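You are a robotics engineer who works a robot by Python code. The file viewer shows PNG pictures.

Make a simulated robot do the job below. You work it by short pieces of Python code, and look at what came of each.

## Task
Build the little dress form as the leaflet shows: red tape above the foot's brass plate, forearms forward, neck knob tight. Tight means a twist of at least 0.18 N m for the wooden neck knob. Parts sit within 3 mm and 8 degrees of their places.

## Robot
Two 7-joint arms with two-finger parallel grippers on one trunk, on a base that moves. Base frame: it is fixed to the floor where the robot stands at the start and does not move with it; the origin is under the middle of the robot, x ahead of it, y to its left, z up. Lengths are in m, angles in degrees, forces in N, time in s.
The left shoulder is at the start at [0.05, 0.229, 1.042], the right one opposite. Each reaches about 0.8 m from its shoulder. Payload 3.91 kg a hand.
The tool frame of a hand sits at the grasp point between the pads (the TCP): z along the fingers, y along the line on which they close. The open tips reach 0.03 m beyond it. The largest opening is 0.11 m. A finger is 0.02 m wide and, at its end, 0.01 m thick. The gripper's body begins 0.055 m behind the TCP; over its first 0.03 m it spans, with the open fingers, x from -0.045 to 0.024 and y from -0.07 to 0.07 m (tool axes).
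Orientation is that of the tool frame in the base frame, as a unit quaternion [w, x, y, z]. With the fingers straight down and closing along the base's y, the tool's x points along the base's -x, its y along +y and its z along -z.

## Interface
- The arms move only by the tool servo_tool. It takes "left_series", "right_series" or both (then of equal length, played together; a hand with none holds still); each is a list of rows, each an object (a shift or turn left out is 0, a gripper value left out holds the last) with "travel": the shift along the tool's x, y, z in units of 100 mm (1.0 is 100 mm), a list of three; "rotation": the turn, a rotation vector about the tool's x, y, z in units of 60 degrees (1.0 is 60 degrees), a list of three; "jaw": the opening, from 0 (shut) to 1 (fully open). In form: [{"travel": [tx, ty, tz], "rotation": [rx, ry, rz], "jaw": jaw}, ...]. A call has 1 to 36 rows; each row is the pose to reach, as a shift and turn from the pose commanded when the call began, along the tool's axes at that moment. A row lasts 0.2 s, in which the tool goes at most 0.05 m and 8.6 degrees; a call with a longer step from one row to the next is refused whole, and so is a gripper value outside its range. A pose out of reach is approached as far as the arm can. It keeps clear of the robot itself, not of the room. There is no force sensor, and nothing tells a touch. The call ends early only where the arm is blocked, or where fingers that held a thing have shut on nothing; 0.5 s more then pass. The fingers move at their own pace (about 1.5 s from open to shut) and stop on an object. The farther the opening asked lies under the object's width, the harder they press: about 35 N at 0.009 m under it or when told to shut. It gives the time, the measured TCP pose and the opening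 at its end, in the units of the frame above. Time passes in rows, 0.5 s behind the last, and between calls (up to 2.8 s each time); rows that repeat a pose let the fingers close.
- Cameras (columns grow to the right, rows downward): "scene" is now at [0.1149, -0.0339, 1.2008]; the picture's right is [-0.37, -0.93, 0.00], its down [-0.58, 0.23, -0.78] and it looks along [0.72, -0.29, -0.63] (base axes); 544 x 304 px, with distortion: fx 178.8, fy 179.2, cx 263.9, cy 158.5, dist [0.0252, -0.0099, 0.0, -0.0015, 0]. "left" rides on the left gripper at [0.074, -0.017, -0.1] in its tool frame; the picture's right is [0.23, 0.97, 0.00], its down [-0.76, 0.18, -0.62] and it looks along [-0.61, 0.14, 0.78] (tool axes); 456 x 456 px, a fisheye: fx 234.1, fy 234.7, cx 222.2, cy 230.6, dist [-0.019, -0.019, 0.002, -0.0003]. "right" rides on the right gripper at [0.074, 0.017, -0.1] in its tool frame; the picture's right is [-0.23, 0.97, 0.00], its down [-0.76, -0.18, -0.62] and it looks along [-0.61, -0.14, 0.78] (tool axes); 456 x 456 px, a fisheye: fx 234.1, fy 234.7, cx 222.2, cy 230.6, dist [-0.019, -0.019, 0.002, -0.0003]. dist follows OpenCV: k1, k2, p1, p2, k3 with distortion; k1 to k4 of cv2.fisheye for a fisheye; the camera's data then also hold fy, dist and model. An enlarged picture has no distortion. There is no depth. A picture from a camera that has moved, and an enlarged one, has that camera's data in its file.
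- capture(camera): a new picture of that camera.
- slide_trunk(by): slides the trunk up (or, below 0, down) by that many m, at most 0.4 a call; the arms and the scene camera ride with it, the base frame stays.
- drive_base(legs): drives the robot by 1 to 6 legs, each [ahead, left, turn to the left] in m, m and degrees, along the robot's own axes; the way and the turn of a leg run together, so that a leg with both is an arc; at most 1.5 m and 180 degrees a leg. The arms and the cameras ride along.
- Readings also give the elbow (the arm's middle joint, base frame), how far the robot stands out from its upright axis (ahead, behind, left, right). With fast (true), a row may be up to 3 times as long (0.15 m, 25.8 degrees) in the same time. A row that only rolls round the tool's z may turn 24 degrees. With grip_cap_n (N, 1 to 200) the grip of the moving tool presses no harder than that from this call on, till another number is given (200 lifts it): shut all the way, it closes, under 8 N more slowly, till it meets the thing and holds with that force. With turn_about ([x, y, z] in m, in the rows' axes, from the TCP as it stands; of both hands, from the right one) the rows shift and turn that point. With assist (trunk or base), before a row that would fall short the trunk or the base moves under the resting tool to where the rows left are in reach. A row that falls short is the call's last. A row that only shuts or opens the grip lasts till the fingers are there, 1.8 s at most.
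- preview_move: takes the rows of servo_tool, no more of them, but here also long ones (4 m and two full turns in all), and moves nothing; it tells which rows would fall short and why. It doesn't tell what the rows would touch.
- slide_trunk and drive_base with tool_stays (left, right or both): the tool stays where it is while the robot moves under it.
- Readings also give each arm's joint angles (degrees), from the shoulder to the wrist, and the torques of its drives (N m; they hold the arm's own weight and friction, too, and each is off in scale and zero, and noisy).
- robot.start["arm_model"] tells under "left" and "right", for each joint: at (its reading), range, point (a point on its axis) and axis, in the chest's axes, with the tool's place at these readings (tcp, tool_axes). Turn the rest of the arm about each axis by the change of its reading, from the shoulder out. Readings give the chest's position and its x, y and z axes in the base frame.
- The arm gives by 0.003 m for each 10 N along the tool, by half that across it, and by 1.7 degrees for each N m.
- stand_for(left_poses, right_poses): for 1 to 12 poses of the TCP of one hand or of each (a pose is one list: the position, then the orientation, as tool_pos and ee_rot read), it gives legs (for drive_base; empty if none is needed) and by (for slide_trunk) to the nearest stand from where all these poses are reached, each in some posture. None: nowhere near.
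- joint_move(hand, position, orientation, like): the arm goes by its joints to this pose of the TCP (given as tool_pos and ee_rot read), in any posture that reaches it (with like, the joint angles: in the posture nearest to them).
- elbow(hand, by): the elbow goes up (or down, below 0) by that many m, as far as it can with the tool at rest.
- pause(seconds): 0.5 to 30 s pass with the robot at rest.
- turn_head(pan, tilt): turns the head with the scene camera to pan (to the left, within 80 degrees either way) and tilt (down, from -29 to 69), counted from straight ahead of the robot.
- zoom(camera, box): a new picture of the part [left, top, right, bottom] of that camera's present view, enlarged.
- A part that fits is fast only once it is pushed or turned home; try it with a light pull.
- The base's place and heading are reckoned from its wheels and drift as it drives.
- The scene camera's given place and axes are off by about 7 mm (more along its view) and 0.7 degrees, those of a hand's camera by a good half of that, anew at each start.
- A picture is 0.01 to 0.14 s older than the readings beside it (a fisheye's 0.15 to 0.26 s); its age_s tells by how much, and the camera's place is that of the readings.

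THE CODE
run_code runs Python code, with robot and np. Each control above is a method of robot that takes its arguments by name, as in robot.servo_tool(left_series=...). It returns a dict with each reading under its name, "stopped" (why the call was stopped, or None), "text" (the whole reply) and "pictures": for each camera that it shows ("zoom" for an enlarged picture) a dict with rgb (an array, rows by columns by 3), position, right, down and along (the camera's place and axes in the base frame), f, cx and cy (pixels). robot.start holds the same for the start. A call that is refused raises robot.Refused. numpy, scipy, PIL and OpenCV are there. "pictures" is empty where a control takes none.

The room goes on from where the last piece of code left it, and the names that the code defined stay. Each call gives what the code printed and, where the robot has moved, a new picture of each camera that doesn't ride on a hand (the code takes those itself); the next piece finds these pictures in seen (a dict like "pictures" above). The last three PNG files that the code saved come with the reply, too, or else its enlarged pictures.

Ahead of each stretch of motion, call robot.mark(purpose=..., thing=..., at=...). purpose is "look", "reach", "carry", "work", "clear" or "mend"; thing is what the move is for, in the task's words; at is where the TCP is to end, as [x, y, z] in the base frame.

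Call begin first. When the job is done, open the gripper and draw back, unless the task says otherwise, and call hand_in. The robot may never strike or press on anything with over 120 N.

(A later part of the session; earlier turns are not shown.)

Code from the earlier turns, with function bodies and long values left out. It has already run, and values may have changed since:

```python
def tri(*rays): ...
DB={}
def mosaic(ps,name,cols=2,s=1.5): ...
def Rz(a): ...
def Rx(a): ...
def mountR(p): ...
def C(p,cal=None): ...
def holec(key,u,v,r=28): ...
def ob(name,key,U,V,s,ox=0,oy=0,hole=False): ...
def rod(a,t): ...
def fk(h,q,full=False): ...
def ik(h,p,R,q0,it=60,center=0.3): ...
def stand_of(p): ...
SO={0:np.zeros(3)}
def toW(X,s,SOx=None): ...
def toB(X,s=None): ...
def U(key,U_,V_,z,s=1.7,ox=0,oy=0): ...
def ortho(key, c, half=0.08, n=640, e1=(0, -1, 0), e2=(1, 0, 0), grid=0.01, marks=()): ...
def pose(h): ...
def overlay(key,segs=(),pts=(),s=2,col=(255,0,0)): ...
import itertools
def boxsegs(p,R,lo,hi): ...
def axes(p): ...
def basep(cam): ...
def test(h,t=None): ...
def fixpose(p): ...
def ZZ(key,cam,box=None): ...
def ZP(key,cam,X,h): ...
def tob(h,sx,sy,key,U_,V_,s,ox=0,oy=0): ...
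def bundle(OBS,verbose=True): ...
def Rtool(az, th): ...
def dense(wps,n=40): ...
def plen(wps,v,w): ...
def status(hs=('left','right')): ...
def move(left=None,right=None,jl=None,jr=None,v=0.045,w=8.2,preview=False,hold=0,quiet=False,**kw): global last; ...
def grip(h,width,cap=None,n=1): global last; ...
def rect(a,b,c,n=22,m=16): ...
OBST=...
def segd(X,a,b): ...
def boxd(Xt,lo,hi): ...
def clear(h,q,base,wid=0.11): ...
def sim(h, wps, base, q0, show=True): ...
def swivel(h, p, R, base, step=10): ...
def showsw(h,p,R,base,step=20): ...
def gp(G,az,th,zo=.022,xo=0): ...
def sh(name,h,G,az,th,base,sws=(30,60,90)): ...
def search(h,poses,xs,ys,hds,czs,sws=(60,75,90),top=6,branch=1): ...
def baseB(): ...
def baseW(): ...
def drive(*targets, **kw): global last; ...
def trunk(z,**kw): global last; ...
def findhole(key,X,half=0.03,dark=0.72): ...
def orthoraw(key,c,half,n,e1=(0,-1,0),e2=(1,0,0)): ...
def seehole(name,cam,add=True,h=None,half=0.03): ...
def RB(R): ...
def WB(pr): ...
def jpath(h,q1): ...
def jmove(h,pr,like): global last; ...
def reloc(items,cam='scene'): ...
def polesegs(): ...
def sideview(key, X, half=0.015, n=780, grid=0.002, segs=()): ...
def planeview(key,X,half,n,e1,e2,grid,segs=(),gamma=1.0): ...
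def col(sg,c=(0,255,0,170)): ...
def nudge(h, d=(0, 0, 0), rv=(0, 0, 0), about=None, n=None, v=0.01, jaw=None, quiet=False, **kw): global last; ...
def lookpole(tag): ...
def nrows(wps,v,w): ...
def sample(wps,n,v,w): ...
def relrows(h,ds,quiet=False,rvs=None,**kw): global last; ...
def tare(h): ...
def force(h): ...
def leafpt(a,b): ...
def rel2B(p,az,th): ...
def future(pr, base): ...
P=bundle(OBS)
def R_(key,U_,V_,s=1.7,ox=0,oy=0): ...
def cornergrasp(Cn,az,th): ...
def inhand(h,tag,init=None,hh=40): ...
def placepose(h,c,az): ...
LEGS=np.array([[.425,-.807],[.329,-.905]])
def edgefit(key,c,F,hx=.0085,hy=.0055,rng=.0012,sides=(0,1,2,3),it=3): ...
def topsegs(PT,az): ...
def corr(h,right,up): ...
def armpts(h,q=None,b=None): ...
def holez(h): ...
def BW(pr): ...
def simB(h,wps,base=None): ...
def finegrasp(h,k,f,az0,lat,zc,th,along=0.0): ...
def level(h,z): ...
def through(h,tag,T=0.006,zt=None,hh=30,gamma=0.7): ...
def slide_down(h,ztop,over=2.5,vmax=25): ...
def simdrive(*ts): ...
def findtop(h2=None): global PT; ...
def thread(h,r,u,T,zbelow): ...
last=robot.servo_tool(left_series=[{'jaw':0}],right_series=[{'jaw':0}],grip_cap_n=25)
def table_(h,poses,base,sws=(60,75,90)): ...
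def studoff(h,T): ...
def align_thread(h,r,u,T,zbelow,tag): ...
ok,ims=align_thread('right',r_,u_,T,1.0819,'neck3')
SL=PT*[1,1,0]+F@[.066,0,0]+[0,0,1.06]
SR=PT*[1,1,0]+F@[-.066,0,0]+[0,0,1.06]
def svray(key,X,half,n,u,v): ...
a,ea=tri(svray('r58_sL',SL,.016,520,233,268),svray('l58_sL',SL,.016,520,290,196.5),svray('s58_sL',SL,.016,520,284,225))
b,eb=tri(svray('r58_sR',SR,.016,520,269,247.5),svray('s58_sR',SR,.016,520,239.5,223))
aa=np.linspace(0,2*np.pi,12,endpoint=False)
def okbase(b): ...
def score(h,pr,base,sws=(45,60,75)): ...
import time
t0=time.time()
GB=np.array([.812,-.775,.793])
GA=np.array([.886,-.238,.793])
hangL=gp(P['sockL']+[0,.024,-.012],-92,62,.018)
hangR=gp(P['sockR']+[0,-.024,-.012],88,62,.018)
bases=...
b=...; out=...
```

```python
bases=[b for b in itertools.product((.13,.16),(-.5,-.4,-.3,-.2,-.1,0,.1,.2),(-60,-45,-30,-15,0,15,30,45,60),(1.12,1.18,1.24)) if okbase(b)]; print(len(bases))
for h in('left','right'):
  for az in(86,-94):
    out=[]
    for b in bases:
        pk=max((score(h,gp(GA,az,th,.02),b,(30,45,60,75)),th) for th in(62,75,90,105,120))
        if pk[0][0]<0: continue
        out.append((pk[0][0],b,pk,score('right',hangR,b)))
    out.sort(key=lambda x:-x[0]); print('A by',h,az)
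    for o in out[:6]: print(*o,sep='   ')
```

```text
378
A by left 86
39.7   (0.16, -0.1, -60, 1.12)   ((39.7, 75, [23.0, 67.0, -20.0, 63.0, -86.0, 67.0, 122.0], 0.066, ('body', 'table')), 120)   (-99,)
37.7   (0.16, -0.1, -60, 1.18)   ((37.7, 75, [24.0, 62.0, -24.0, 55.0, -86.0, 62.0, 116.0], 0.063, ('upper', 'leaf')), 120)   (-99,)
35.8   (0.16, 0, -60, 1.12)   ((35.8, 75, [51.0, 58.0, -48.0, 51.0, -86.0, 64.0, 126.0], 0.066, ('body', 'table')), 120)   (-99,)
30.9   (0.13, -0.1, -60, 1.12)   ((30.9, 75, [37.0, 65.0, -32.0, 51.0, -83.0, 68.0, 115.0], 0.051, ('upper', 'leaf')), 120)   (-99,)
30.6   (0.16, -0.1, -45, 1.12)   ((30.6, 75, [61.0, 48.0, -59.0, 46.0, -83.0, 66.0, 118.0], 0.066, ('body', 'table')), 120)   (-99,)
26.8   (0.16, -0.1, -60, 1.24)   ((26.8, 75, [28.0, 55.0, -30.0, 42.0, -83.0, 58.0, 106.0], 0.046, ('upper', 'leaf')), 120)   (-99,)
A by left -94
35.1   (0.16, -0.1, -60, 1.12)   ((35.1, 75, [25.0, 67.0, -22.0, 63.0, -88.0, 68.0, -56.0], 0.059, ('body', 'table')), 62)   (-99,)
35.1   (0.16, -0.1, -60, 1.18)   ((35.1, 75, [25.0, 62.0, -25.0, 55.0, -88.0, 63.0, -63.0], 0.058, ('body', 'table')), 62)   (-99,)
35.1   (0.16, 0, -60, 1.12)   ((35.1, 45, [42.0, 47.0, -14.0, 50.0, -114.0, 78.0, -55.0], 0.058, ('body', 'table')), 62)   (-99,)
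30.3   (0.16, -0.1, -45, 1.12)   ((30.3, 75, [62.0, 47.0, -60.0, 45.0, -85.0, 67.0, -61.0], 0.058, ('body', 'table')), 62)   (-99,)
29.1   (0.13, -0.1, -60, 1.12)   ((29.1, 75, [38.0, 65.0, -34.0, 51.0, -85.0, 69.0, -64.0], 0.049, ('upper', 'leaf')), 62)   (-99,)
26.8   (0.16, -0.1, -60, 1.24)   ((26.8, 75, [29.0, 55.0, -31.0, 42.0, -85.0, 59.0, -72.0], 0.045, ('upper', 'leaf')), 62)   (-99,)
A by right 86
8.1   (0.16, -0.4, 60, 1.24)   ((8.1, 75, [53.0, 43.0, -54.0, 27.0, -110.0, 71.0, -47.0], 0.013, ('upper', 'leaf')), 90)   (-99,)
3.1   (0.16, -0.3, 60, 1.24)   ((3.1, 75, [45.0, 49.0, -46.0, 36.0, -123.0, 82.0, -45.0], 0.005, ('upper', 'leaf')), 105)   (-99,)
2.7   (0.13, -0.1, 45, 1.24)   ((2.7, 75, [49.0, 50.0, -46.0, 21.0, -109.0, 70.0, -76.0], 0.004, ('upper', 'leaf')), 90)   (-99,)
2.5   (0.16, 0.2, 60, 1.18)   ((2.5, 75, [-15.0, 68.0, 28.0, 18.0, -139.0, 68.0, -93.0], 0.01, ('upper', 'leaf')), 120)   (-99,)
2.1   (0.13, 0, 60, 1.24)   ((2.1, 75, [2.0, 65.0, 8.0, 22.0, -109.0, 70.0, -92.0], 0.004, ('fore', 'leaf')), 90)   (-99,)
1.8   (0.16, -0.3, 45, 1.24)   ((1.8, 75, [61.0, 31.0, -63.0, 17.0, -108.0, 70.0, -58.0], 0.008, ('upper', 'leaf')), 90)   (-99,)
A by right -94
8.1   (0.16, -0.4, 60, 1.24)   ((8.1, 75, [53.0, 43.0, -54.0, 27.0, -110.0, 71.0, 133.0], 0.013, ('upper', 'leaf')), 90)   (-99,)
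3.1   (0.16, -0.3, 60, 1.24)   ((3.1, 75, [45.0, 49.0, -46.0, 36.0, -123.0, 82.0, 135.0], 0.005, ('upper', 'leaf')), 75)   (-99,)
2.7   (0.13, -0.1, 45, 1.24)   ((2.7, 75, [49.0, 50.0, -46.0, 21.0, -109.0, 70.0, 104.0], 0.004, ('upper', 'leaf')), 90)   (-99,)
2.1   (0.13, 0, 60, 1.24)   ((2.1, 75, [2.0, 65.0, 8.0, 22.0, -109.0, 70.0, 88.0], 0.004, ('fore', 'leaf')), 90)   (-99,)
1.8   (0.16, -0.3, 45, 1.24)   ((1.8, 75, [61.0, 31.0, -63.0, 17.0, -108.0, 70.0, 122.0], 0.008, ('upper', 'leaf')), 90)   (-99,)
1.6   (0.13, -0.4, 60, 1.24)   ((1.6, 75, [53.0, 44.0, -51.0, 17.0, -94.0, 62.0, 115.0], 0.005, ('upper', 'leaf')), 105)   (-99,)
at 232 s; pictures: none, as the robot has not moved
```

```python
t0=time.time()
def rolled(G,az,th,ro,zo=.02):
    Q=rod([np.cos(np.radians(az)),np.sin(np.radians(az)),0],np.radians(ro)); R=Q@Rtool(az,th); return np.array(G)-R@[0,0,zo],R
bases=[b for b in itertools.product((.09,.13,.16),(-.5,-.46,-.42,-.38,-.34,-.3,-.25),(-75,-60,-45,0,15,30,45,60),(1.06,1.12,1.18,1.24)) if okbase(b)]; print(len(bases))
for h in('right','left'):
  for G,az in((np.array([.805,-.775,.793]),1),(np.array([.755,-.769,.793]),-21)):
    out=[]
    for b in bases:
        pk=max((score(h,rolled(G,az,th,ro),b,(30,45,60,75)),th,ro) for th in(50,62,75,90) for ro in(0,))
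        if pk[0][0]<0: continue
        out.append((pk[0][0],b,pk))
    out.sort(key=lambda x:-x[0]); print('B by',h,G)
    for o in out[:8]: print(*o,sep='   ')
print(time.time()-t0)
print(robot.start['text'][:1500])
```

```text
576
B by right [ 0.805 -0.775  0.793]
7.0   (0.09, -0.5, 30, 1.06)   ((7.0, 75, [16.0, 72.0, -12.0, 85.0, -121.0, 68.0, 30.0], 0.012, ('fore', 'form')), 62, 0)
6.2   (0.16, -0.3, 60, 1.12)   ((6.2, 45, [-47.0, 56.0, 93.0, 34.0, -136.0, 91.0, -33.0], 0.01, ('fore', 'form')), 90, 0)
5.3   (0.13, -0.46, 30, 1.06)   ((5.3, 75, [10.0, 74.0, -4.0, 81.0, -112.0, 80.0, 22.0], 0.009, ('fore', 'form')), 75, 0)
5.3   (0.16, -0.25, 45, 1.06)   ((5.3, 45, [-23.0, 74.0, 67.0, 28.0, -135.0, 94.0, -33.0], 0.009, ('upper', 'leaf')), 90, 0)
4.4   (0.09, -0.5, 15, 1.06)   ((4.4, 75, [62.0, 54.0, -59.0, 71.0, -120.0, 66.0, 29.0], 0.007, ('fore', 'form')), 62, 0)
4.3   (0.13, -0.46, 15, 1.06)   ((4.3, 75, [50.0, 63.0, -48.0, 82.0, -120.0, 67.0, 28.0], 0.007, ('fore', 'form')), 62, 0)
3.9   (0.16, -0.34, 60, 1.24)   ((3.9, 30, [-25.0, 53.0, 87.0, 24.0, -152.0, 77.0, -36.0], 0.006, ('upper', 'top')), 90, 0)
3.8   (0.16, -0.3, 60, 1.06)   ((3.8, 45, [-54.0, 56.0, 100.0, 40.0, -135.0, 99.0, -30.0], 0.006, ('upper', 'leaf')), 90, 0)
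B by right [ 0.755 -0.769  0.793]
3.9   (0.16, -0.25, 60, 1.12)   ((3.9, 45, [-52.0, 50.0, 100.0, 35.0, -136.0, 91.0, -17.0], 0.007, ('fore', 'form')), 90, 0)
3.9   (0.16, -0.25, 60, 1.18)   ((3.9, 75, [-55.0, 55.0, 72.0, 19.0, -108.0, 76.0, -20.0], 0.013, ('fore', 'top')), 90, 0)
3.0   (0.09, -0.5, 30, 1.06)   ((3.0, 75, [46.0, 70.0, -39.0, 71.0, -106.0, 94.0, 45.0], 0.005, ('fore', 'form')), 90, 0)
2.6   (0.13, -0.46, 30, 1.06)   ((2.6, 75, [15.0, 75.0, -9.0, 81.0, -106.0, 95.0, 45.0], 0.004, ('fore', 'form')), 90, 0)
2.0   (0.16, -0.25, 60, 1.06)   ((2.0, 45, [-58.0, 50.0, 106.0, 41.0, -135.0, 99.0, -14.0], 0.003, ('upper', 'leaf')), 90, 0)
0.6   (0.09, -0.5, 45, 1.06)   ((0.6, 75, [-37.0, 72.0, 46.0, 80.0, -106.0, 95.0, 43.0], 0.001, ('fore', 'form')), 90, 0)
0.5   (0.13, -0.25, 60, 1.06)   ((0.5, 45, [-61.0, 60.0, 108.0, 25.0, -135.0, 94.0, -18.0], 0.001, ('upper', 'leaf')), 90, 0)
0.3   (0.09, -0.3, 60, 1.06)   ((0.3, 30, [-45.0, 62.0, 107.0, 32.0, -150.0, 99.0, -13.0], 0.001, ('fore', 'form')), 90, 0)
B by left [ 0.805 -0.775  0.793]
8.8   (0.13, -0.46, -75, 1.24)   ((8.8, 75, [49.0, 48.0, -49.0, 32.0, -111.0, 72.0, 54.0], 0.015, ('upper', 'leaf')), 90, 0)
8.1   (0.16, -0.42, -75, 1.24)   ((8.1, 75, [53.0, 43.0, -54.0, 31.0, -111.0, 71.0, 58.0], 0.013, ('upper', 'leaf')), 90, 0)
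7.5   (0.13, -0.46, -60, 1.24)   ((7.5, 75, [61.0, 25.0, -67.0, 23.0, -124.0, 62.0, 63.0], 0.014, ('upper', 'leaf')), 75, 0)
6.5   (0.09, -0.5, -75, 1.18)   ((6.5, 30, [39.0, 43.0, 5.0, 40.0, -152.0, 90.0, 42.0], 0.011, ('upper', 'leaf')), 90, 0)
5.6   (0.09, -0.46, -75, 1.18)   ((5.6, 75, [61.0, 47.0, -56.0, 21.0, -108.0, 76.0, 46.0], 0.018, ('upper', 'leaf')), 90, 0)
5.1   (0.09, -0.5, -75, 1.24)   ((5.1, 75, [51.0, 48.0, -48.0, 20.0, -109.0, 70.0, 42.0], 0.019, ('upper', 'top')), 90, 0)
1.7   (0.09, -0.46, -75, 1.24)   ((1.7, 75, [45.0, 48.0, -47.0, 38.0, -126.0, 64.0, 63.0], 0.003, ('upper', 'leaf')), 75, 0)
1.5   (0.09, -0.5, -60, 1.24)   ((1.5, 75, [61.0, 27.0, -65.0, 17.0, -121.0, 59.0, 54.0], 0.003, ('fore', 'top')), 75, 0)
B by left [ 0.755 -0.769  0.793]
7.9   (0.09, -0.5, -60, 1.24)   ((7.9, 75, [60.0, 31.0, -64.0, 23.0, -109.0, 70.0, 29.0], 0.019, ('fore', 'top')), 90, 0)
5.5   (0.13, -0.38, -75, 1.24)   ((5.5, 75, [58.0, 36.0, -60.0, 21.0, -109.0, 70.0, 35.0], 0.013, ('upper', 'leaf')), 90, 0)
3.8   (0.09, -0.46, -75, 1.24)   ((3.8, 30, [36.0, 36.0, 2.0, 40.0, -153.0, 84.0, 26.0], 0.006, ('upper', 'leaf')), 90, 0)
3.2   (0.13, -0.46, -60, 1.24)   ((3.2, 75, [60.0, 28.0, -66.0, 28.0, -110.0, 71.0, 37.0], 0.005, ('upper', 'leaf')), 90, 0)
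2.9   (0.09, -0.46, -60, 1.24)   ((2.9, 30, [44.0, 22.0, -16.0, 41.0, -161.0, 71.0, 34.0], 0.008, ('fore', 'leaf')), 75, 0)
2.8   (0.09, -0.5, -45, 1.18)   ((2.8, 30, [56.0, 11.0, -27.0, 37.0, -159.0, 76.0, 31.0], 0.005, ('upper', 'leaf')), 75, 0)
2.6   (0.09, -0.38, -75, 1.24)   ((2.6, 30, [42.0, 31.0, -7.0, 37.0, -161.0, 70.0, 36.0], 0.005, ('fore', 'leaf')), 75, 0)
2.5   (0.16, -0.42, -60, 1.24)   ((2.5, 75, [64.0, 19.0, -70.0, 18.0, -108.0, 70.0, 37.0], 0.012, ('upper', 'leaf')), 90, 0)
50.962122678756714
t: 0.0
left_tool_pos: [0.4127, -0.061, 1.0253]
left_ee_rot: [-0.001, 0.0, 1.0, -0.001]
left_grip_width: 0.1099
left_joint angles: [103.9, 1.5, -74.9, 79.3, -78.7, 107.4, -98.6]
left_joint torques: [8.51, 2.56, 6.74, -2.36, -0.31, 0.02, 0.07]
left_elbow: [0.3514, 0.2157, 1.1214]
right_tool_pos: [0.3158, -0.3355, 1.0512]
right_ee_rot: [0.0, 0.0, 1.0, -0.001]
right_grip_width: 0.1098
right_joint angles: [-0.6, 117.2, 26.5, 118.1, -53.8, 97.2, -142.9]
right_joint torques: [3.54, 7.72, 3.19, -3.74, 0.01, -0.03, -0.05]
right_elbow: [0.067, -0.5015, 1.1922]
trunk travel left (down, up): [-0.262, 0.241]
robot x, y, heading: [0.0, 0.0001, 0.0]
stands out: [0.457, 0.295, 0.295, 0.574]
chest position: [0.0006, -0.001, 1.0428]
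chest axes: [[1.0, 0.0, 0.0], [0.0, 1.0, 0.0], [0.0, 0.0, 1.0]]
head pan, tilt: [-21.7, 39.0]
at 232 s; pictures: none, as the robot has not moved
```

```python
t0=time.time()
def clear(h,q,base,wid=0.11,all_=False):
    bx,by,hd,cz=base; Rb=Rz(hd); o=np.array([bx,by,cz]); p,R,pts,_=fk(h,q,True); pts=pts@Rb.T+o; p=Rb@p+o; R=Rb@R; out=[]; mid=pts[3]+.55*(pts[5]-pts[3])
    for k,X in OBST.items():
        Xt=(X-p)@R
        out+=[(segd(X,pts[1],pts[3])-.062,'upper',k),(segd(X,pts[3],mid)-.05,'fore',k),(segd(X,mid,pts[5])-.04,'fore2',k),(segd(X,pts[5],p-.1*R[:,2])-.04,'wrist',k),(boxd(Xt,[-.045,-.07,-.11],[.024,.07,-.055]),'body',k),(np.linalg.norm(Xt-[.088,.021 if h=='right' else -.021,-.116],axis=1).min()-.02,'cam',k)]
    return sorted(out)[:4] if all_ else min(out)
def score2(h,prs,base,sws=(50,70)):
    worst=(99,)
    for pr in prs:
        S={sw:(q,m) for sw,q,m in swivel(h,*pr,base,10) if sw in sws and q[5]>0}
        if len(S)<len(sws): return (-99,)
        for sw,(q,m) in S.items():
            c=clear(h,q,base); s=min(m*1.5,q[3]-15,c[0]*600)
            if s<worst[0]: worst=(round(float(s),1),sw,q.round(0).tolist(),round(float(c[0]),3),c[1:])
        if worst[0]<0: break
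    return worst
def up(pr,*zs): return [(pr[0]+[0,0,z],pr[1]) for z in zs]
bases=[b for b in itertools.product((.06,.1,.14),(-.4,-.35,-.3,-.25,-.2),(-15,0,15),(1.14,1.19,1.24)) if okbase(b)]; print(len(bases))
out=[]
for b in bases:
    kn=score2('left',up(gp([.632,-.003,.805],40,90),0,.15),b,(60,))
    if kn[0]<5: continue
    cp=max((score2('right',up(cornergrasp([.7214,-.4834,.7815],az,th),0,.06,.12),b),az,th) for az in(45,64,84) for th in(62,72))
    out.append((min(kn[0],cp[0][0]),b,kn,cp))
out.sort(key=lambda x:-x[0])
for o in out[:12]: print(*o,sep='\n    ')
print(time.time()-t0)
```

```text
135
7.0
    (0.06, -0.3, 0, 1.14)
    (7.0, 60, [73.0, 36.0, -53.0, 68.0, -114.0, 109.0, 64.0], 0.012, ('body', 'leaf'))
    ((8.8, 70, [77.0, 26.0, -67.0, 48.0, -90.0, 75.0, -47.0], 0.015, ('fore', 'top')), 64, 62)
7.0
    (0.1, -0.25, 0, 1.24)
    (7.0, 60, [58.0, 36.0, -52.0, 82.0, -119.0, 102.0, 74.0], 0.012, ('body', 'leaf'))
    ((8.6, 50, [52.0, 20.0, -43.0, 33.0, -107.0, 64.0, -70.0], 0.014, ('fore', 'leaf')), 64, 62)
7.0
    (0.1, -0.2, 15, 1.14)
    (7.0, 60, [78.0, 7.0, -61.0, 61.0, -115.0, 108.0, 72.0], 0.012, ('body', 'leaf'))
    ((7.9, 70, [59.0, 61.0, -48.0, 66.0, -83.0, 88.0, -70.0], 0.013, ('fore', 'top')), 84, 62)
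7.0
    (0.1, -0.2, 15, 1.19)
    (7.0, 60, [73.0, 8.0, -62.0, 62.0, -117.0, 103.0, 71.0], 0.012, ('body', 'leaf'))
    ((9.5, 50, [28.0, 44.0, -13.0, 63.0, -111.0, 75.0, -62.0], 0.016, ('fore', 'leaf')), 64, 62)
7.0
    (0.14, -0.2, 0, 1.19)
    (7.0, 60, [61.0, 35.0, -53.0, 94.0, -113.0, 110.0, 87.0], 0.012, ('body', 'leaf'))
    ((10.6, 70, [55.0, 44.0, -56.0, 67.0, -94.0, 69.0, -53.0], 0.018, ('fore', 'top')), 64, 62)
7.0
    (0.14, -0.2, 15, 1.24)
    (7.0, 60, [65.0, 14.0, -64.0, 75.0, -119.0, 101.0, 77.0], 0.012, ('body', 'leaf'))
    ((9.2, 70, [21.0, 57.0, -24.0, 77.0, -97.0, 66.0, -54.0], 0.015, ('fore', 'top')), 64, 62)
6.9
    (0.06, -0.25, 0, 1.14)
    (7.0, 60, [74.0, 31.0, -54.0, 70.0, -114.0, 109.0, 70.0], 0.012, ('body', 'leaf'))
    ((6.9, 50, [64.0, 20.0, -45.0, 31.0, -107.0, 72.0, -66.0], 0.012, ('fore', 'leaf')), 64, 62)
6.9
    (0.06, -0.25, 15, 1.14)
    (7.0, 60, [82.0, 4.0, -60.0, 42.0, -117.0, 103.0, 58.0], 0.012, ('body', 'leaf'))
    ((6.9, 70, [69.0, 52.0, -57.0, 56.0, -83.0, 86.0, -69.0], 0.011, ('fore', 'top')), 84, 62)
6.9
    (0.1, -0.25, 0, 1.19)
    (6.9, 60, [63.0, 36.0, -51.0, 83.0, -115.0, 108.0, 76.0], 0.012, ('body', 'leaf'))
    ((8.5, 70, [62.0, 34.0, -63.0, 56.0, -93.0, 67.0, -52.0], 0.014, ('fore', 'top')), 64, 62)
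6.9
    (0.14, -0.2, 0, 1.24)
    (6.9, 60, [55.0, 35.0, -53.0, 93.0, -118.0, 105.0, 85.0], 0.012, ('body', 'leaf'))
    ((8.2, 50, [42.0, 29.0, -35.0, 49.0, -110.0, 68.0, -68.0], 0.014, ('fore', 'leaf')), 64, 62)
6.7
    (0.06, -0.2, 15, 1.14)
    (7.0, 60, [83.0, -1.0, -61.0, 41.0, -117.0, 103.0, 62.0], 0.012, ('body', 'leaf'))
    ((6.7, 50, [41.0, 45.0, -21.0, 55.0, -108.0, 78.0, -62.0], 0.011, ('fore', 'leaf')), 64, 62)
6.7
    (0.1, -0.3, 0, 1.24)
    (6.9, 60, [56.0, 40.0, -48.0, 80.0, -119.0, 102.0, 67.0], 0.012, ('body', 'leaf'))
    ((6.7, 50, [47.0, 25.0, -44.0, 62.0, -123.0, 65.0, -26.0], 0.011, ('fore2', 'leaf')), 45, 62)
13.422245979309082
at 232 s; pictures: none, as the robot has not moved
```

```python
def swof(h,q):
    pts=fk(h,q,True)[2].copy()
    if h=='right': pts[:,1]*=-1
    S,E,W=pts[1],pts[3],pts[5]; w=(W-S)/np.linalg.norm(W-S); dn=np.array([0,0,-1.]); dn-=w*(dn@w); dn/=np.linalg.norm(dn); ou=np.cross(w,dn); e=E-S
    return np.degrees(np.arctan2(e@ou,e@dn)),W-S
sts={}
for k,p in DB.items():
    if 'st' in p: sts[round(p['st']['t'])]=p['st']
for h in('right','left'):
    prev=None
    for t in sorted(sts):
        q=np.array(sts[t][h+'_joint angles'])
        if prev is None or np.abs(q-prev).max()>8:
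            s,W=swof(h,q); print(h[0],t,'sw %.0f'%s,W.round(2),q.round(0).astype(int)); prev=q
```

```text
r 0 sw 103 [0.27 0.11 0.2 ] [  -1  117   26  118  -54   97 -143]
r 25 sw 74 [0.5  0.09 0.06] [ 85  44 -70  74 -83  85 144]
r 27 sw 74 [ 0.54  0.06 -0.14] [ 66  32 -70  56 -83  61 128]
r 28 sw 73 [ 0.54  0.04 -0.21] [ 62  24 -69  42 -82  56 118]
r 34 sw 86 [0.39 0.07 0.03] [  88   61  -82  106 -130   56   53]
r 39 sw 88 [ 0.39  0.03 -0.06] [  78   56  -86  106 -146   53   65]
r 44 sw 89 [ 0.39  0.03 -0.11] [  71   55  -86  104 -154   50   69]
r 52 sw 78 [0.24 0.09 0.13] [101  82 -72 132 -72  70   5]
r 82 sw 68 [0.32 0.35 0.15] [ 96  83 -67  80 -54  94 -54]
r 90 sw 93 [ 0.45  0.22 -0.18] [ 61  57 -79  67 -53  51 -75]
r 96 sw 75 [0.26 0.28 0.12] [ 91  97 -68 106 -44  88 -55]
r 101 sw 110 [ 0.25  0.28 -0.14] [ 70  95 -99 105 -43  51 -93]
r 105 sw 75 [0.39 0.15 0.15] [ 98  65 -72  94 -76  71 -11]
r 116 sw 54 [0.39 0.15 0.15] [ 73  56 -36  94 -90  86 -10]
r 118 sw 58 [ 0.51  0.08 -0.18] [  51   32  -48   60 -102   49  -36]
r 134 sw 50 [0.39 0.18 0.16] [ 72  56 -31  90 -64 104 -41]
r 135 sw 54 [0.39 0.17 0.11] [ 63  58 -31  94 -65  98 -46]
r 139 sw 69 [ 0.4   0.18 -0.11] [ 35  60 -35  94 -73  77 -69]
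r 144 sw 68 [ 0.39 -0.2   0.15] [  90   13  -61   88 -123   86   40]
r 155 sw 72 [ 0.38 -0.26 -0.05] [  73    8  -78   89 -147   77   63]
r 173 sw 57 [ 0.53 -0.07  0.12] [ 86  16 -54  60 -72  94 -55]
r 180 sw 60 [ 0.54 -0.08 -0.11] [ 65  17 -60  58 -79  78 -72]
r 185 sw 63 [0.42 0.11 0.11] [ 76  54 -49  94 -74  86 -32]
r 223 sw 72 [ 0.28 -0.36 -0.21] [  60   -8  -97   77 -147   84   96]
r 229 sw 70 [ 0.53 -0.12  0.1 ] [ 90  14 -67  58 -78  94 -55]
l 0 sw 87 [ 0.36 -0.29  0.17] [104   2 -75  79 -79 107 -99]
l 19 sw 75 [0.26 0.12 0.14] [100  83 -69 125 -60  80 -17]
l 39 sw 75 [ 0.49 -0.15  0.03] [ 84  18 -74  74 -71  50 -33]
l 52 sw 75 [0.42 0.25 0.09] [ 89  68 -71  79 -65  73 -40]
l 59 sw 89 [ 0.47  0.23 -0.19] [ 60  52 -74  57 -58  47 -68]
l 60 sw 88 [ 0.47  0.23 -0.23] [ 55  47 -71  49 -55  47 -76]
l 64 sw 74 [0.5  0.09 0.14] [ 96  41 -72  67 -62  80 -45]
l 77 sw 79 [ 0.52  0.08 -0.09] [ 72  40 -74  66 -66  62 -62]
l 79 sw 81 [ 0.52  0.08 -0.16] [ 66  37 -76  60 -63  57 -71]
l 82 sw 74 [0.26 0.12 0.14] [ 94  82 -63 125 -63  75 -11]
l 116 sw 29 [0.26 0.12 0.14] [ 49  45   2 125 -82 114   1]
l 144 sw 43 [0.45 0.1  0.15] [  75   38  -32   83 -106   90   -9]
l 155 sw 47 [ 0.59  0.04 -0.03] [  75   17  -45   36 -114   70  -32]
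l 173 sw 51 [0.36 0.11 0.14] [ 66  52 -29 105 -80 101 -20]
l 185 sw 53 [ 0.47 -0.12  0.11] [ 78  16 -49  78 -98  90 -21]
l 189 sw 54 [ 0.47 -0.12 -0.04] [  62   19  -54   81 -105   77  -27]
l 193 sw 63 [0.39 0.15 0.08] [  65   61  -41   99 -120  102   48]
l 200 sw 70 [ 0.49  0.15 -0.2 ] [  51   42  -56   61 -146   84   96]
l 202 sw 71 [ 0.49  0.15 -0.26] [  49   37  -57   49 -147   74   95]
l 210 sw 60 [ 0.48 -0.15  0.13] [ 85  12 -56  70 -96  93 -21]
l 219 sw 61 [ 0.48 -0.16 -0.  ] [  72   15  -62   76 -102   82  -23]
l 223 sw 62 [0.27 0.08 0.17] [ 78  66 -38 123 -87 100  28]
at 232 s; pictures: none, as the robot has not moved
```

```python
t0=time.time()
bases=[b for b in itertools.product((.06,.09,.12,.15),(-.35,-.3,-.25,-.2,-.15),(-15,-7,0,8,15),(1.18,1.24)) if okbase(b)]; print(len(bases))
out=[]
for b in bases:
    kn=score2('left',up(gp([.632,-.003,.805],10,90),0,.15),b,(60,))
    if kn[0]<8: continue
    cp=max((score2('right',up(cornergrasp([.7214,-.4834,.7815],az,th),0,.06,.12),b,(60,80)),az,th) for az in(54,69,84) for th in(58,66))
    out.append((cp[0][0],b,kn,cp))
out.sort(key=lambda x:-x[0])
for o in out[:12]: print(*o,sep='\n    ')
print(time.time()-t0)
```

```text
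200
13.9
    (0.06, -0.25, 0, 1.18)
    (11.3, 60, [69.0, 31.0, -54.0, 70.0, -116.0, 106.0, 40.0], 0.019, ('body', 'leaf'))
    ((13.9, 80, [69.0, 32.0, -75.0, 48.0, -82.0, 57.0, -48.0], 0.023, ('fore', 'top')), 54, 58)
13.8
    (0.15, -0.15, 15, 1.18)
    (11.3, 60, [71.0, 9.0, -63.0, 78.0, -115.0, 107.0, 55.0], 0.019, ('body', 'leaf'))
    ((13.8, 80, [8.0, 70.0, -13.0, 85.0, -87.0, 60.0, -46.0], 0.023, ('fore', 'top')), 54, 58)
13.7
    (0.15, -0.15, 8, 1.18)
    (8.8, 60, [68.0, 19.0, -61.0, 86.0, -114.0, 109.0, 60.0], 0.019, ('body', 'leaf'))
    ((13.7, 80, [37.0, 65.0, -43.0, 80.0, -86.0, 59.0, -47.0], 0.023, ('fore', 'top')), 54, 58)
13.4
    (0.09, -0.2, 0, 1.18)
    (10.8, 60, [67.0, 30.0, -55.0, 80.0, -115.0, 108.0, 50.0], 0.019, ('body', 'leaf'))
    ((13.4, 60, [53.0, 32.0, -48.0, 47.0, -99.0, 62.0, -57.0], 0.022, ('fore2', 'leaf')), 54, 58)
13.1
    (0.12, -0.2, 0, 1.24)
    (11.3, 60, [58.0, 33.0, -54.0, 87.0, -118.0, 104.0, 53.0], 0.019, ('body', 'leaf'))
    ((13.1, 60, [45.0, 32.0, -46.0, 48.0, -100.0, 57.0, -60.0], 0.022, ('fore2', 'leaf')), 54, 58)
12.8
    (0.09, -0.2, 15, 1.24)
    (11.3, 60, [70.0, 6.0, -64.0, 55.0, -120.0, 97.0, 38.0], 0.019, ('body', 'leaf'))
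    ((12.8, 80, [36.0, 59.0, -45.0, 67.0, -87.0, 53.0, -49.0], 0.021, ('fore', 'top')), 54, 58)
12.7
    (0.12, -0.15, 15, 1.18)
    (11.3, 60, [73.0, 5.0, -63.0, 67.0, -116.0, 105.0, 50.0], 0.019, ('body', 'leaf'))
    ((12.7, 60, [16.0, 57.0, -5.0, 77.0, -100.0, 73.0, -50.0], 0.021, ('fore2', 'leaf')), 54, 58)
12.5
    (0.09, -0.25, -7, 1.18)
    (8.2, 60, [59.0, 45.0, -45.0, 88.0, -113.0, 110.0, 47.0], 0.019, ('body', 'leaf'))
    ((12.5, 80, [70.0, 26.0, -78.0, 49.0, -82.0, 57.0, -47.0], 0.021, ('fore', 'top')), 54, 58)
12.3
    (0.06, -0.2, 8, 1.18)
    (11.3, 60, [75.0, 13.0, -60.0, 57.0, -117.0, 103.0, 39.0], 0.019, ('body', 'leaf'))
    ((12.3, 60, [49.0, 39.0, -41.0, 46.0, -98.0, 63.0, -58.0], 0.02, ('fore2', 'leaf')), 54, 58)
12.3
    (0.12, -0.15, 8, 1.18)
    (11.3, 60, [70.0, 15.0, -61.0, 77.0, -115.0, 107.0, 55.0], 0.019, ('body', 'leaf'))
    ((12.3, 60, [32.0, 48.0, -26.0, 64.0, -100.0, 66.0, -57.0], 0.021, ('fore2', 'leaf')), 54, 58)
12.2
    (0.15, -0.2, -7, 1.24)
    (11.2, 60, [46.0, 44.0, -45.0, 103.0, -117.0, 106.0, 59.0], 0.019, ('body', 'leaf'))
    ((12.2, 80, [59.0, 37.0, -73.0, 61.0, -86.0, 53.0, -49.0], 0.02, ('fore', 'top')), 54, 58)
12.0
    (0.06, -0.25, 8, 1.24)
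    (11.3, 60, [69.0, 17.0, -60.0, 55.0, -120.0, 97.0, 33.0], 0.019, ('body', 'leaf'))
    ((12.0, 80, [58.0, 42.0, -68.0, 52.0, -84.0, 52.0, -49.0], 0.02, ('fore', 'top')), 54, 58)
24.196128368377686
at 232 s; pictures: none, as the robot has not moved
```

```python
def simn(h,wps,base,q0,show=True):
    # minimum-norm following, closer to what the arm does
    bx,by,hd,cz=base; Rb=Rz(hd); o=np.array([bx,by,cz]); p,R=fk(h,q0); wps=[(Rb@p+o,Rb@R)]+list(wps)
    q=np.array(q0,float); me=0;mm=999;mc=(9,)
    for i,(p,R) in enumerate(sample(wps,nrows(wps,.025,6),.025,6)):
        q,e,m=ik(h,Rb.T@(p-o),Rb.T@R,q,it=14,center=0.03); c=clear(h,q,base); me=max(me,e);mm=min(mm,m);mc=min(mc,c+(i,))
    if show: print(h,'err %.4f margin %.0f'%(me,mm),'clear %.3f'%mc[0],mc[1:],'of',i,'end %.3f'%c[0],c[1:],'q',q.round(0),'sw %.0f'%swof(h,q)[0])
    return q,me,mm,mc
def simN(h,wps): return simn(h,[BW(w) for w in wps],baseW(),last[h+'_joint angles'])
S1=(.11,-.215,0,1.239)
gC=cornergrasp([.7214,-.4834,.7815],56,58); gK=gp([.632,-.003,.805],90,90,.02)
preC=(gC[0]*[1,1,0]+[-.06,-.02,1.21],Rtool(56,55)); preK=(gK[0]*[1,1,0]+[0,.02,1.14],Rtool(60,75))
pR,RR=test('right')
wr=[(pR+[0,-.02,.04],RR),(pR+[0,-.07,.08],RR),future(preC,S1)]; wl=[future(preK,S1)]
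qr=simN('right',wr)[0]; ql=simN('left',wl)[0]
b0=baseW()
for h,q in(('left',ql),('right',qr)): print(h,min(clear(h,q,b0+(np.array(S1)-b0)*t) for t in np.linspace(0,1,15)))
simn('right',[(gC[0]+[0,0,.28],gC[1]),gC],S1,qr); simn('left',[(gK[0]+[0,.02,.22],gK[1]),gK],S1,ql)
r=move(left=wl,right=wr,preview=True)
```

```text
right err 0.0000 margin 15 clear 0.044 ('body', 'top', 0) of 14 end 0.275 ('body', 'top') q [ 89.  58. -64.  84. -76.  84. -28.] sw 71
left err 0.0000 margin 2 clear 0.145 ('body', 'leaf', 16) of 16 end 0.145 ('body', 'leaf') q [  88.   38.  -71.   91. -107.  112.  107.] sw 76
left (np.float64(0.13526824019276906), 'body', 'leaf')
right (np.float64(0.08134971931882455), 'body', 'top')
right err 0.0000 margin 33 clear 0.013 ('body', 'leaf', 10) of 18 end 0.028 ('fore2', 'leaf') q [ 55.  33. -71.  43. -79.  50. -63.] sw 81
left err 0.0000 margin 4 clear 0.040 ('body', 'leaf', 16) of 16 end 0.040 ('body', 'leaf') q [  60.   32.  -81.   70. -112.   74.  129.] sw 82
13 rows: every row is in reach
at 232 s; pictures: scene
```

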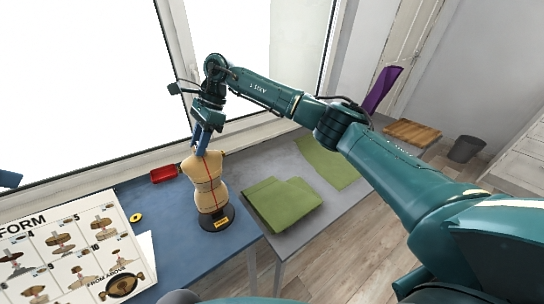

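```python
preC=(gC[0]*[1,1,0]+[-.02,-.03,1.21],Rtool(56,55)); preK=(gK[0]*[1,1,0]+[0,.03,1.13],Rtool(35,60))
wr=[(pR+[0,-.02,.04],RR),(pR+[0,-.07,.08],RR),future(preC,S1)]; wl=[future(preK,S1)]
qr=simN('right',wr)[0]; ql,e,m,c=simN('left',wl)
assert m>8
robot.mark(purpose='clear',thing='neck',at=wr[-1][0].tolist())
grip('right',0.056)
ok=move(left=wl,right=wr,jl=0.05)
if ok and simdrive(S1)>.05:
    robot.mark(purpose='reach',thing='brass cap and neck knob',at=toB(gC[0]).tolist())
    drive(S1[:3])
    ZZ('r59','right');ZZ('l59','left'); k,f=seehole('cap','right',add=False,h=22)
    KN=toB([.632,-.003,.80]); ZP('s59_k','scene',KN,14); ZP('l59_k','left',KN,20)
    ims=findtop('right')
    mosaic([C('r59'),C('l59')],'a.png',2,1.6)
    mosaic([sideview('s59_k',KN,.03,780,.004),sideview('l59_k',KN,.03,780,.004)]+ims,'b.png',2,1)
```

```text
right err 0.0000 margin 15 clear 0.044 ('body', 'top', 0) of 15 end 0.277 ('body', 'top') q [ 91.  52. -66.  71. -77.  85. -35.] sw 70
left err 0.0000 margin 7 clear 0.128 ('body', 'leaf', 12) of 12 end 0.128 ('body', 'leaf') q [  81.   43.  -68.  106. -124.  108.   86.] sw 75
Traceback (most recent call last):
  File "code111", line 4, in <module>
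    assert m>8
           ^^^
AssertionError
at 232 s; pictures: none, as the robot has not moved
```

```python
preK=(gK[0]*[1,1,0]+[0,.03,1.14],Rtool(10,58)); wl=[future(preK,S1)]
ql,e,m,c=simN('left',wl)
assert m>8
robot.mark(purpose='clear',thing='neck',at=wr[-1][0].tolist())
grip('right',0.056)
ok=move(left=wl,right=wr,jl=0.05)
if ok and simdrive(S1)>.05:
    robot.mark(purpose='reach',thing='brass cap and neck knob',at=toB(gC[0]).tolist())
    drive(S1[:3])
    ZZ('r59','right');ZZ('l59','left'); k,f=seehole('cap','right',add=False,h=22)
    KN=toB([.632,-.003,.80]); ZP('s59_k','scene',KN,14); ZP('l59_k','left',KN,20)
    ims=findtop('right')
    mosaic([C('r59'),C('l59')],'a.png',2,1.6)
    mosaic([sideview('s59_k',KN,.03,780,.004),sideview('l59_k',KN,.03,780,.004)]+ims,'b.png',2,1)
```

```text
left err 0.0000 margin 15 clear 0.143 ('body', 'leaf', 8) of 8 end 0.143 ('body', 'leaf') q [  75.   50.  -60.  111. -122.   97.   61.] sw 71
t 232.9 stopped None base [0.0088, -0.5627, -16.4] chest 1.2391
right [ 0.5369 -0.7403  1.1203] az 86.76 th 61.72 roll -0.17 w 0.0561 
  q [84.2, 16.2, -68.6, 62.9, -80.3, 89.4, -55.9] tau [11.55, -0.5, 4.0, 1.42, 0.33, -0.37, -0.05] elbow [0.267, -0.9467, 1.2145]
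t 235.5 stopped None base [0.0088, -0.5627, -16.4] chest 1.2391
left [ 0.5783 -0.4785  1.1393] az -6.42 th 58.13 roll -0.08 w 0.0499 
  q [72.1, 47.9, -55.7, 110.9, -124.1, 99.2, 59.6] tau [7.51, 2.99, 6.87, -0.19, -0.58, -0.45, 0.0] elbow [0.3864, -0.2061, 1.18]
right [ 0.4864 -1.0209  1.209 ] az 39.60 th 54.96 roll -0.10 w 0.0561 
  q [87.3, 51.0, -60.2, 71.5, -80.3, 87.0, -34.0] tau [9.69, 0.07, 3.97, 0.69, 0.24, -0.55, -0.1] elbow [0.1319, -1.0769, 1.2402]
left (np.float64(0.1305946656413581), 'body', 'leaf')
right (np.float64(0.08079210275758707), 'body', 'top')
[[ 0.04  0.37 15.35]] None -> [ 0.105  -0.2212  0.5499  1.2387]
r_cap_77 [ 0.7109 -0.4881  0.7885] d [-0.0011 -0.0033] az 172.8 [10.9 16.9]
at 240 s; pictures: scene, a.png, b.png
```

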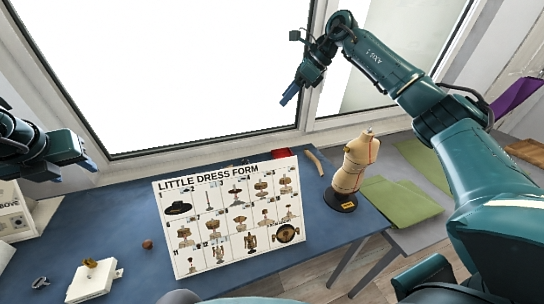

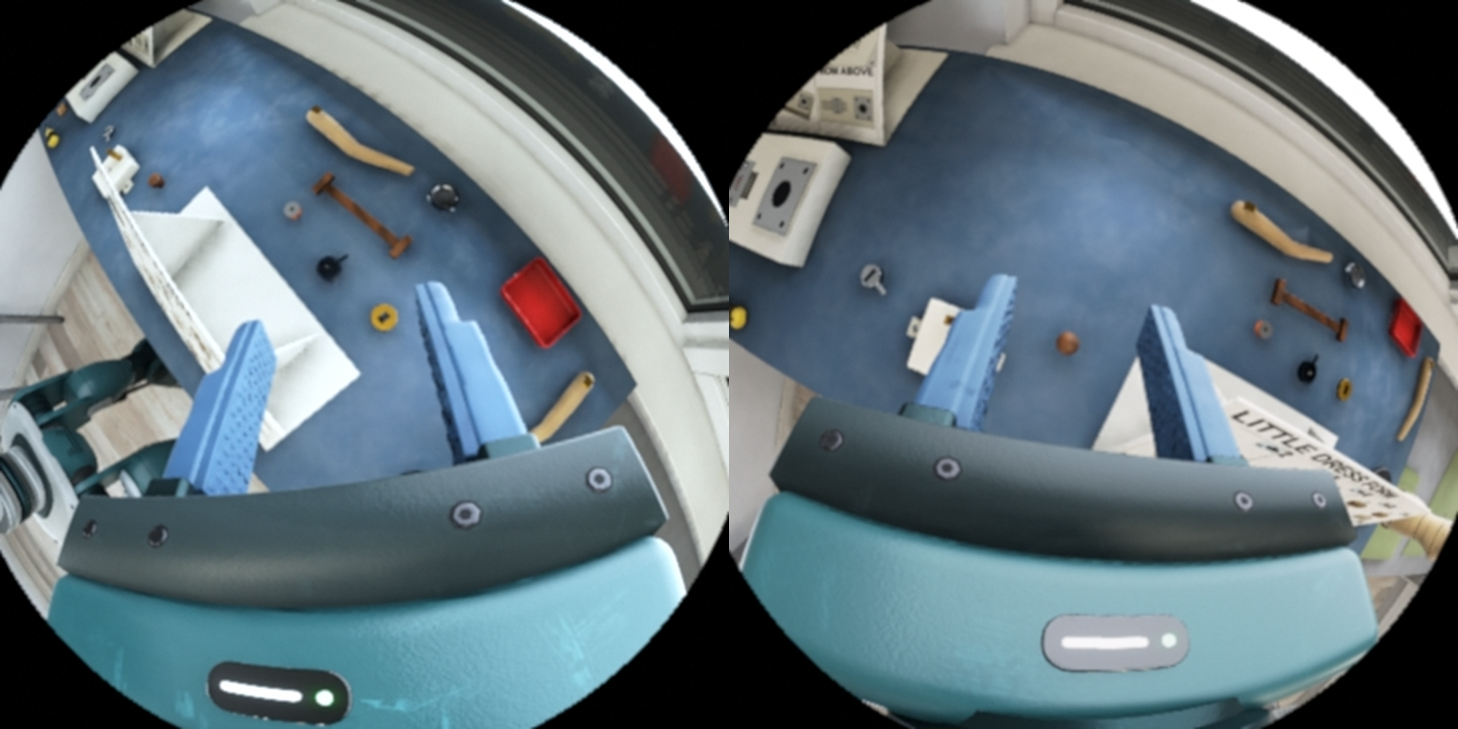

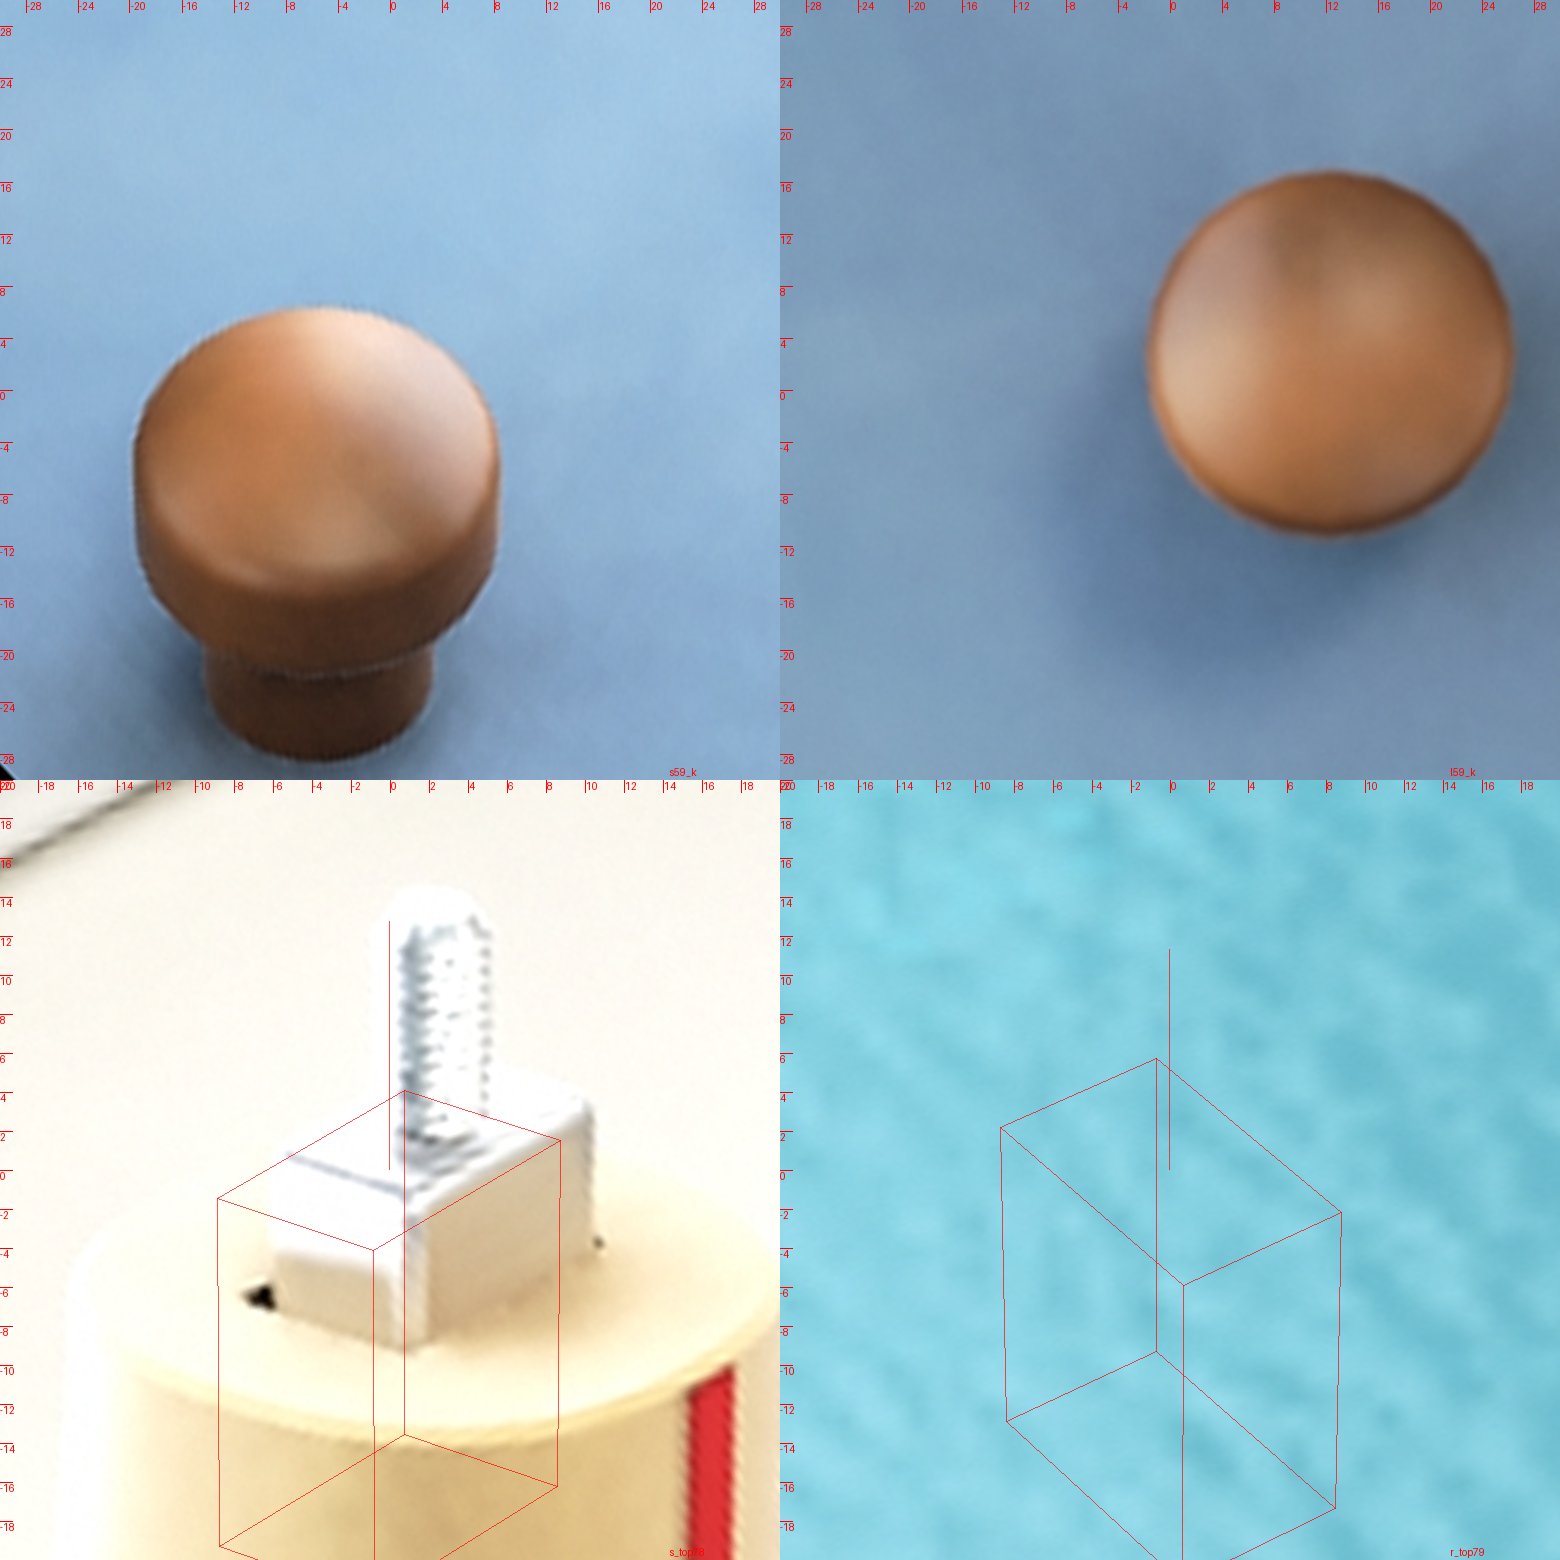

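```python
reloc(['cap'],'right')
def onzr(r,z): return r[0]+r[1]*(z-r[0][2])/r[1][2]
k1=onzr(svray('s59_k',KN,.03,780,318,675),.7803); k2=onzr(svray('l59_k',KN,.03,780,550,354),.807); print(k1,k2)
KN=k2.copy()
CP=toB(P['cap']); yaw=np.degrees(SO[max(SO)][2])
gC=cornergrasp(CP*[1,1,0]+[0,0,.7815],56-yaw,58); gK=gp(KN*[1,1,0]+[0,0,.7803+.0225],88,90,.02)
hC=(gC[0]+[0,0,.045],gC[1]); hK=(gK[0]+[0,0,.05],gK[1])
wr=[(gC[0]+[.012,-.02,.28],gC[1]),(gC[0]+[.012,-.015,.14],gC[1]),hC]
wl=[(gK[0]+[0,.03,.26],Rtool(30,66)),(gK[0]+[0,.025,.15],Rtool(70,82)),hK]
print(swof('right',last['right_joint angles']),swof('left',last['left_joint angles']))
q=simN('right',wr+[gC])[0]; print(clear('right',q,baseW(),all_=True)); simN('left',wl+[gK])
for sw in(60,70,80,90): print(sw,score2('right',[BW(w) for w in wr+[gC]],baseW(),(sw,)))
r=move(left=wl+[gK],right=wr+[gC],preview=True)
ZZ('s60','scene')
pts=[toB(P[n]) for n in('LTL','LTR','LBL','sockL','sockR','F1','F2','F3','F4','hookB','hookA')]
mosaic([overlay('s60',pts=pts,s=2.5)],'a.png',1,1); mosaic([overlay('r59',pts=pts,s=1.7),overlay('l59',pts=pts,s=1.7)],'b.png',2,1)
```

```text
r_cap_80 [ 0.711  -0.488   0.7885] d [-0.001  -0.0032] az 172.7 [11. 17.]
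stand [ 0.0015 -0.0084  0.0183] [ 0.106  -0.2179  0.5499  1.2387]
[ 0.6178 -0.0043  0.7803] [ 0.6192 -0.0043  0.807 ]
(np.float64(65.82909904187655), array([0.4754, 0.1678, 0.1259])) (np.float64(67.94131200769998), array([ 0.374 , -0.0057,  0.0613]))
right err 0.0000 margin 29 clear 0.018 ('fore', 'top', 13) of 18 end 0.027 ('fore2', 'leaf') q [ 54.  33. -67.  43. -82.  51. -63.] sw 77
[(np.float64(0.027146710762360908), 'fore2', 'leaf'), (np.float64(0.033729697598352745), 'fore', 'leaf'), (np.float64(0.04187827934122046), 'fore', 'top'), (np.float64(0.04695098219132009), 'fore', 'form')]
left err 0.0000 margin 10 clear 0.039 ('body', 'leaf', 7) of 18 end 0.042 ('body', 'leaf') q [  50.   31.  -66.   71. -122.   81.  124.] sw 68
60 (14.2, 60, [48.0, 29.0, -48.0, 43.0, -98.0, 57.0, -63.0], 0.024, ('fore2', 'leaf'))
70 (15.5, 70, [51.0, 32.0, -59.0, 43.0, -89.0, 53.0, -63.0], 0.026, ('fore2', 'leaf'))
80 (13.5, 80, [57.0, 38.0, -70.0, 53.0, -83.0, 52.0, -55.0], 0.023, ('fore', 'top'))
90 (12.2, 90, [63.0, 39.0, -83.0, 53.0, -73.0, 48.0, -56.0], 0.02, ('fore', 'top'))
14 rows: every row is in reach
at 240 s; pictures: scene, a.png, b.png
```

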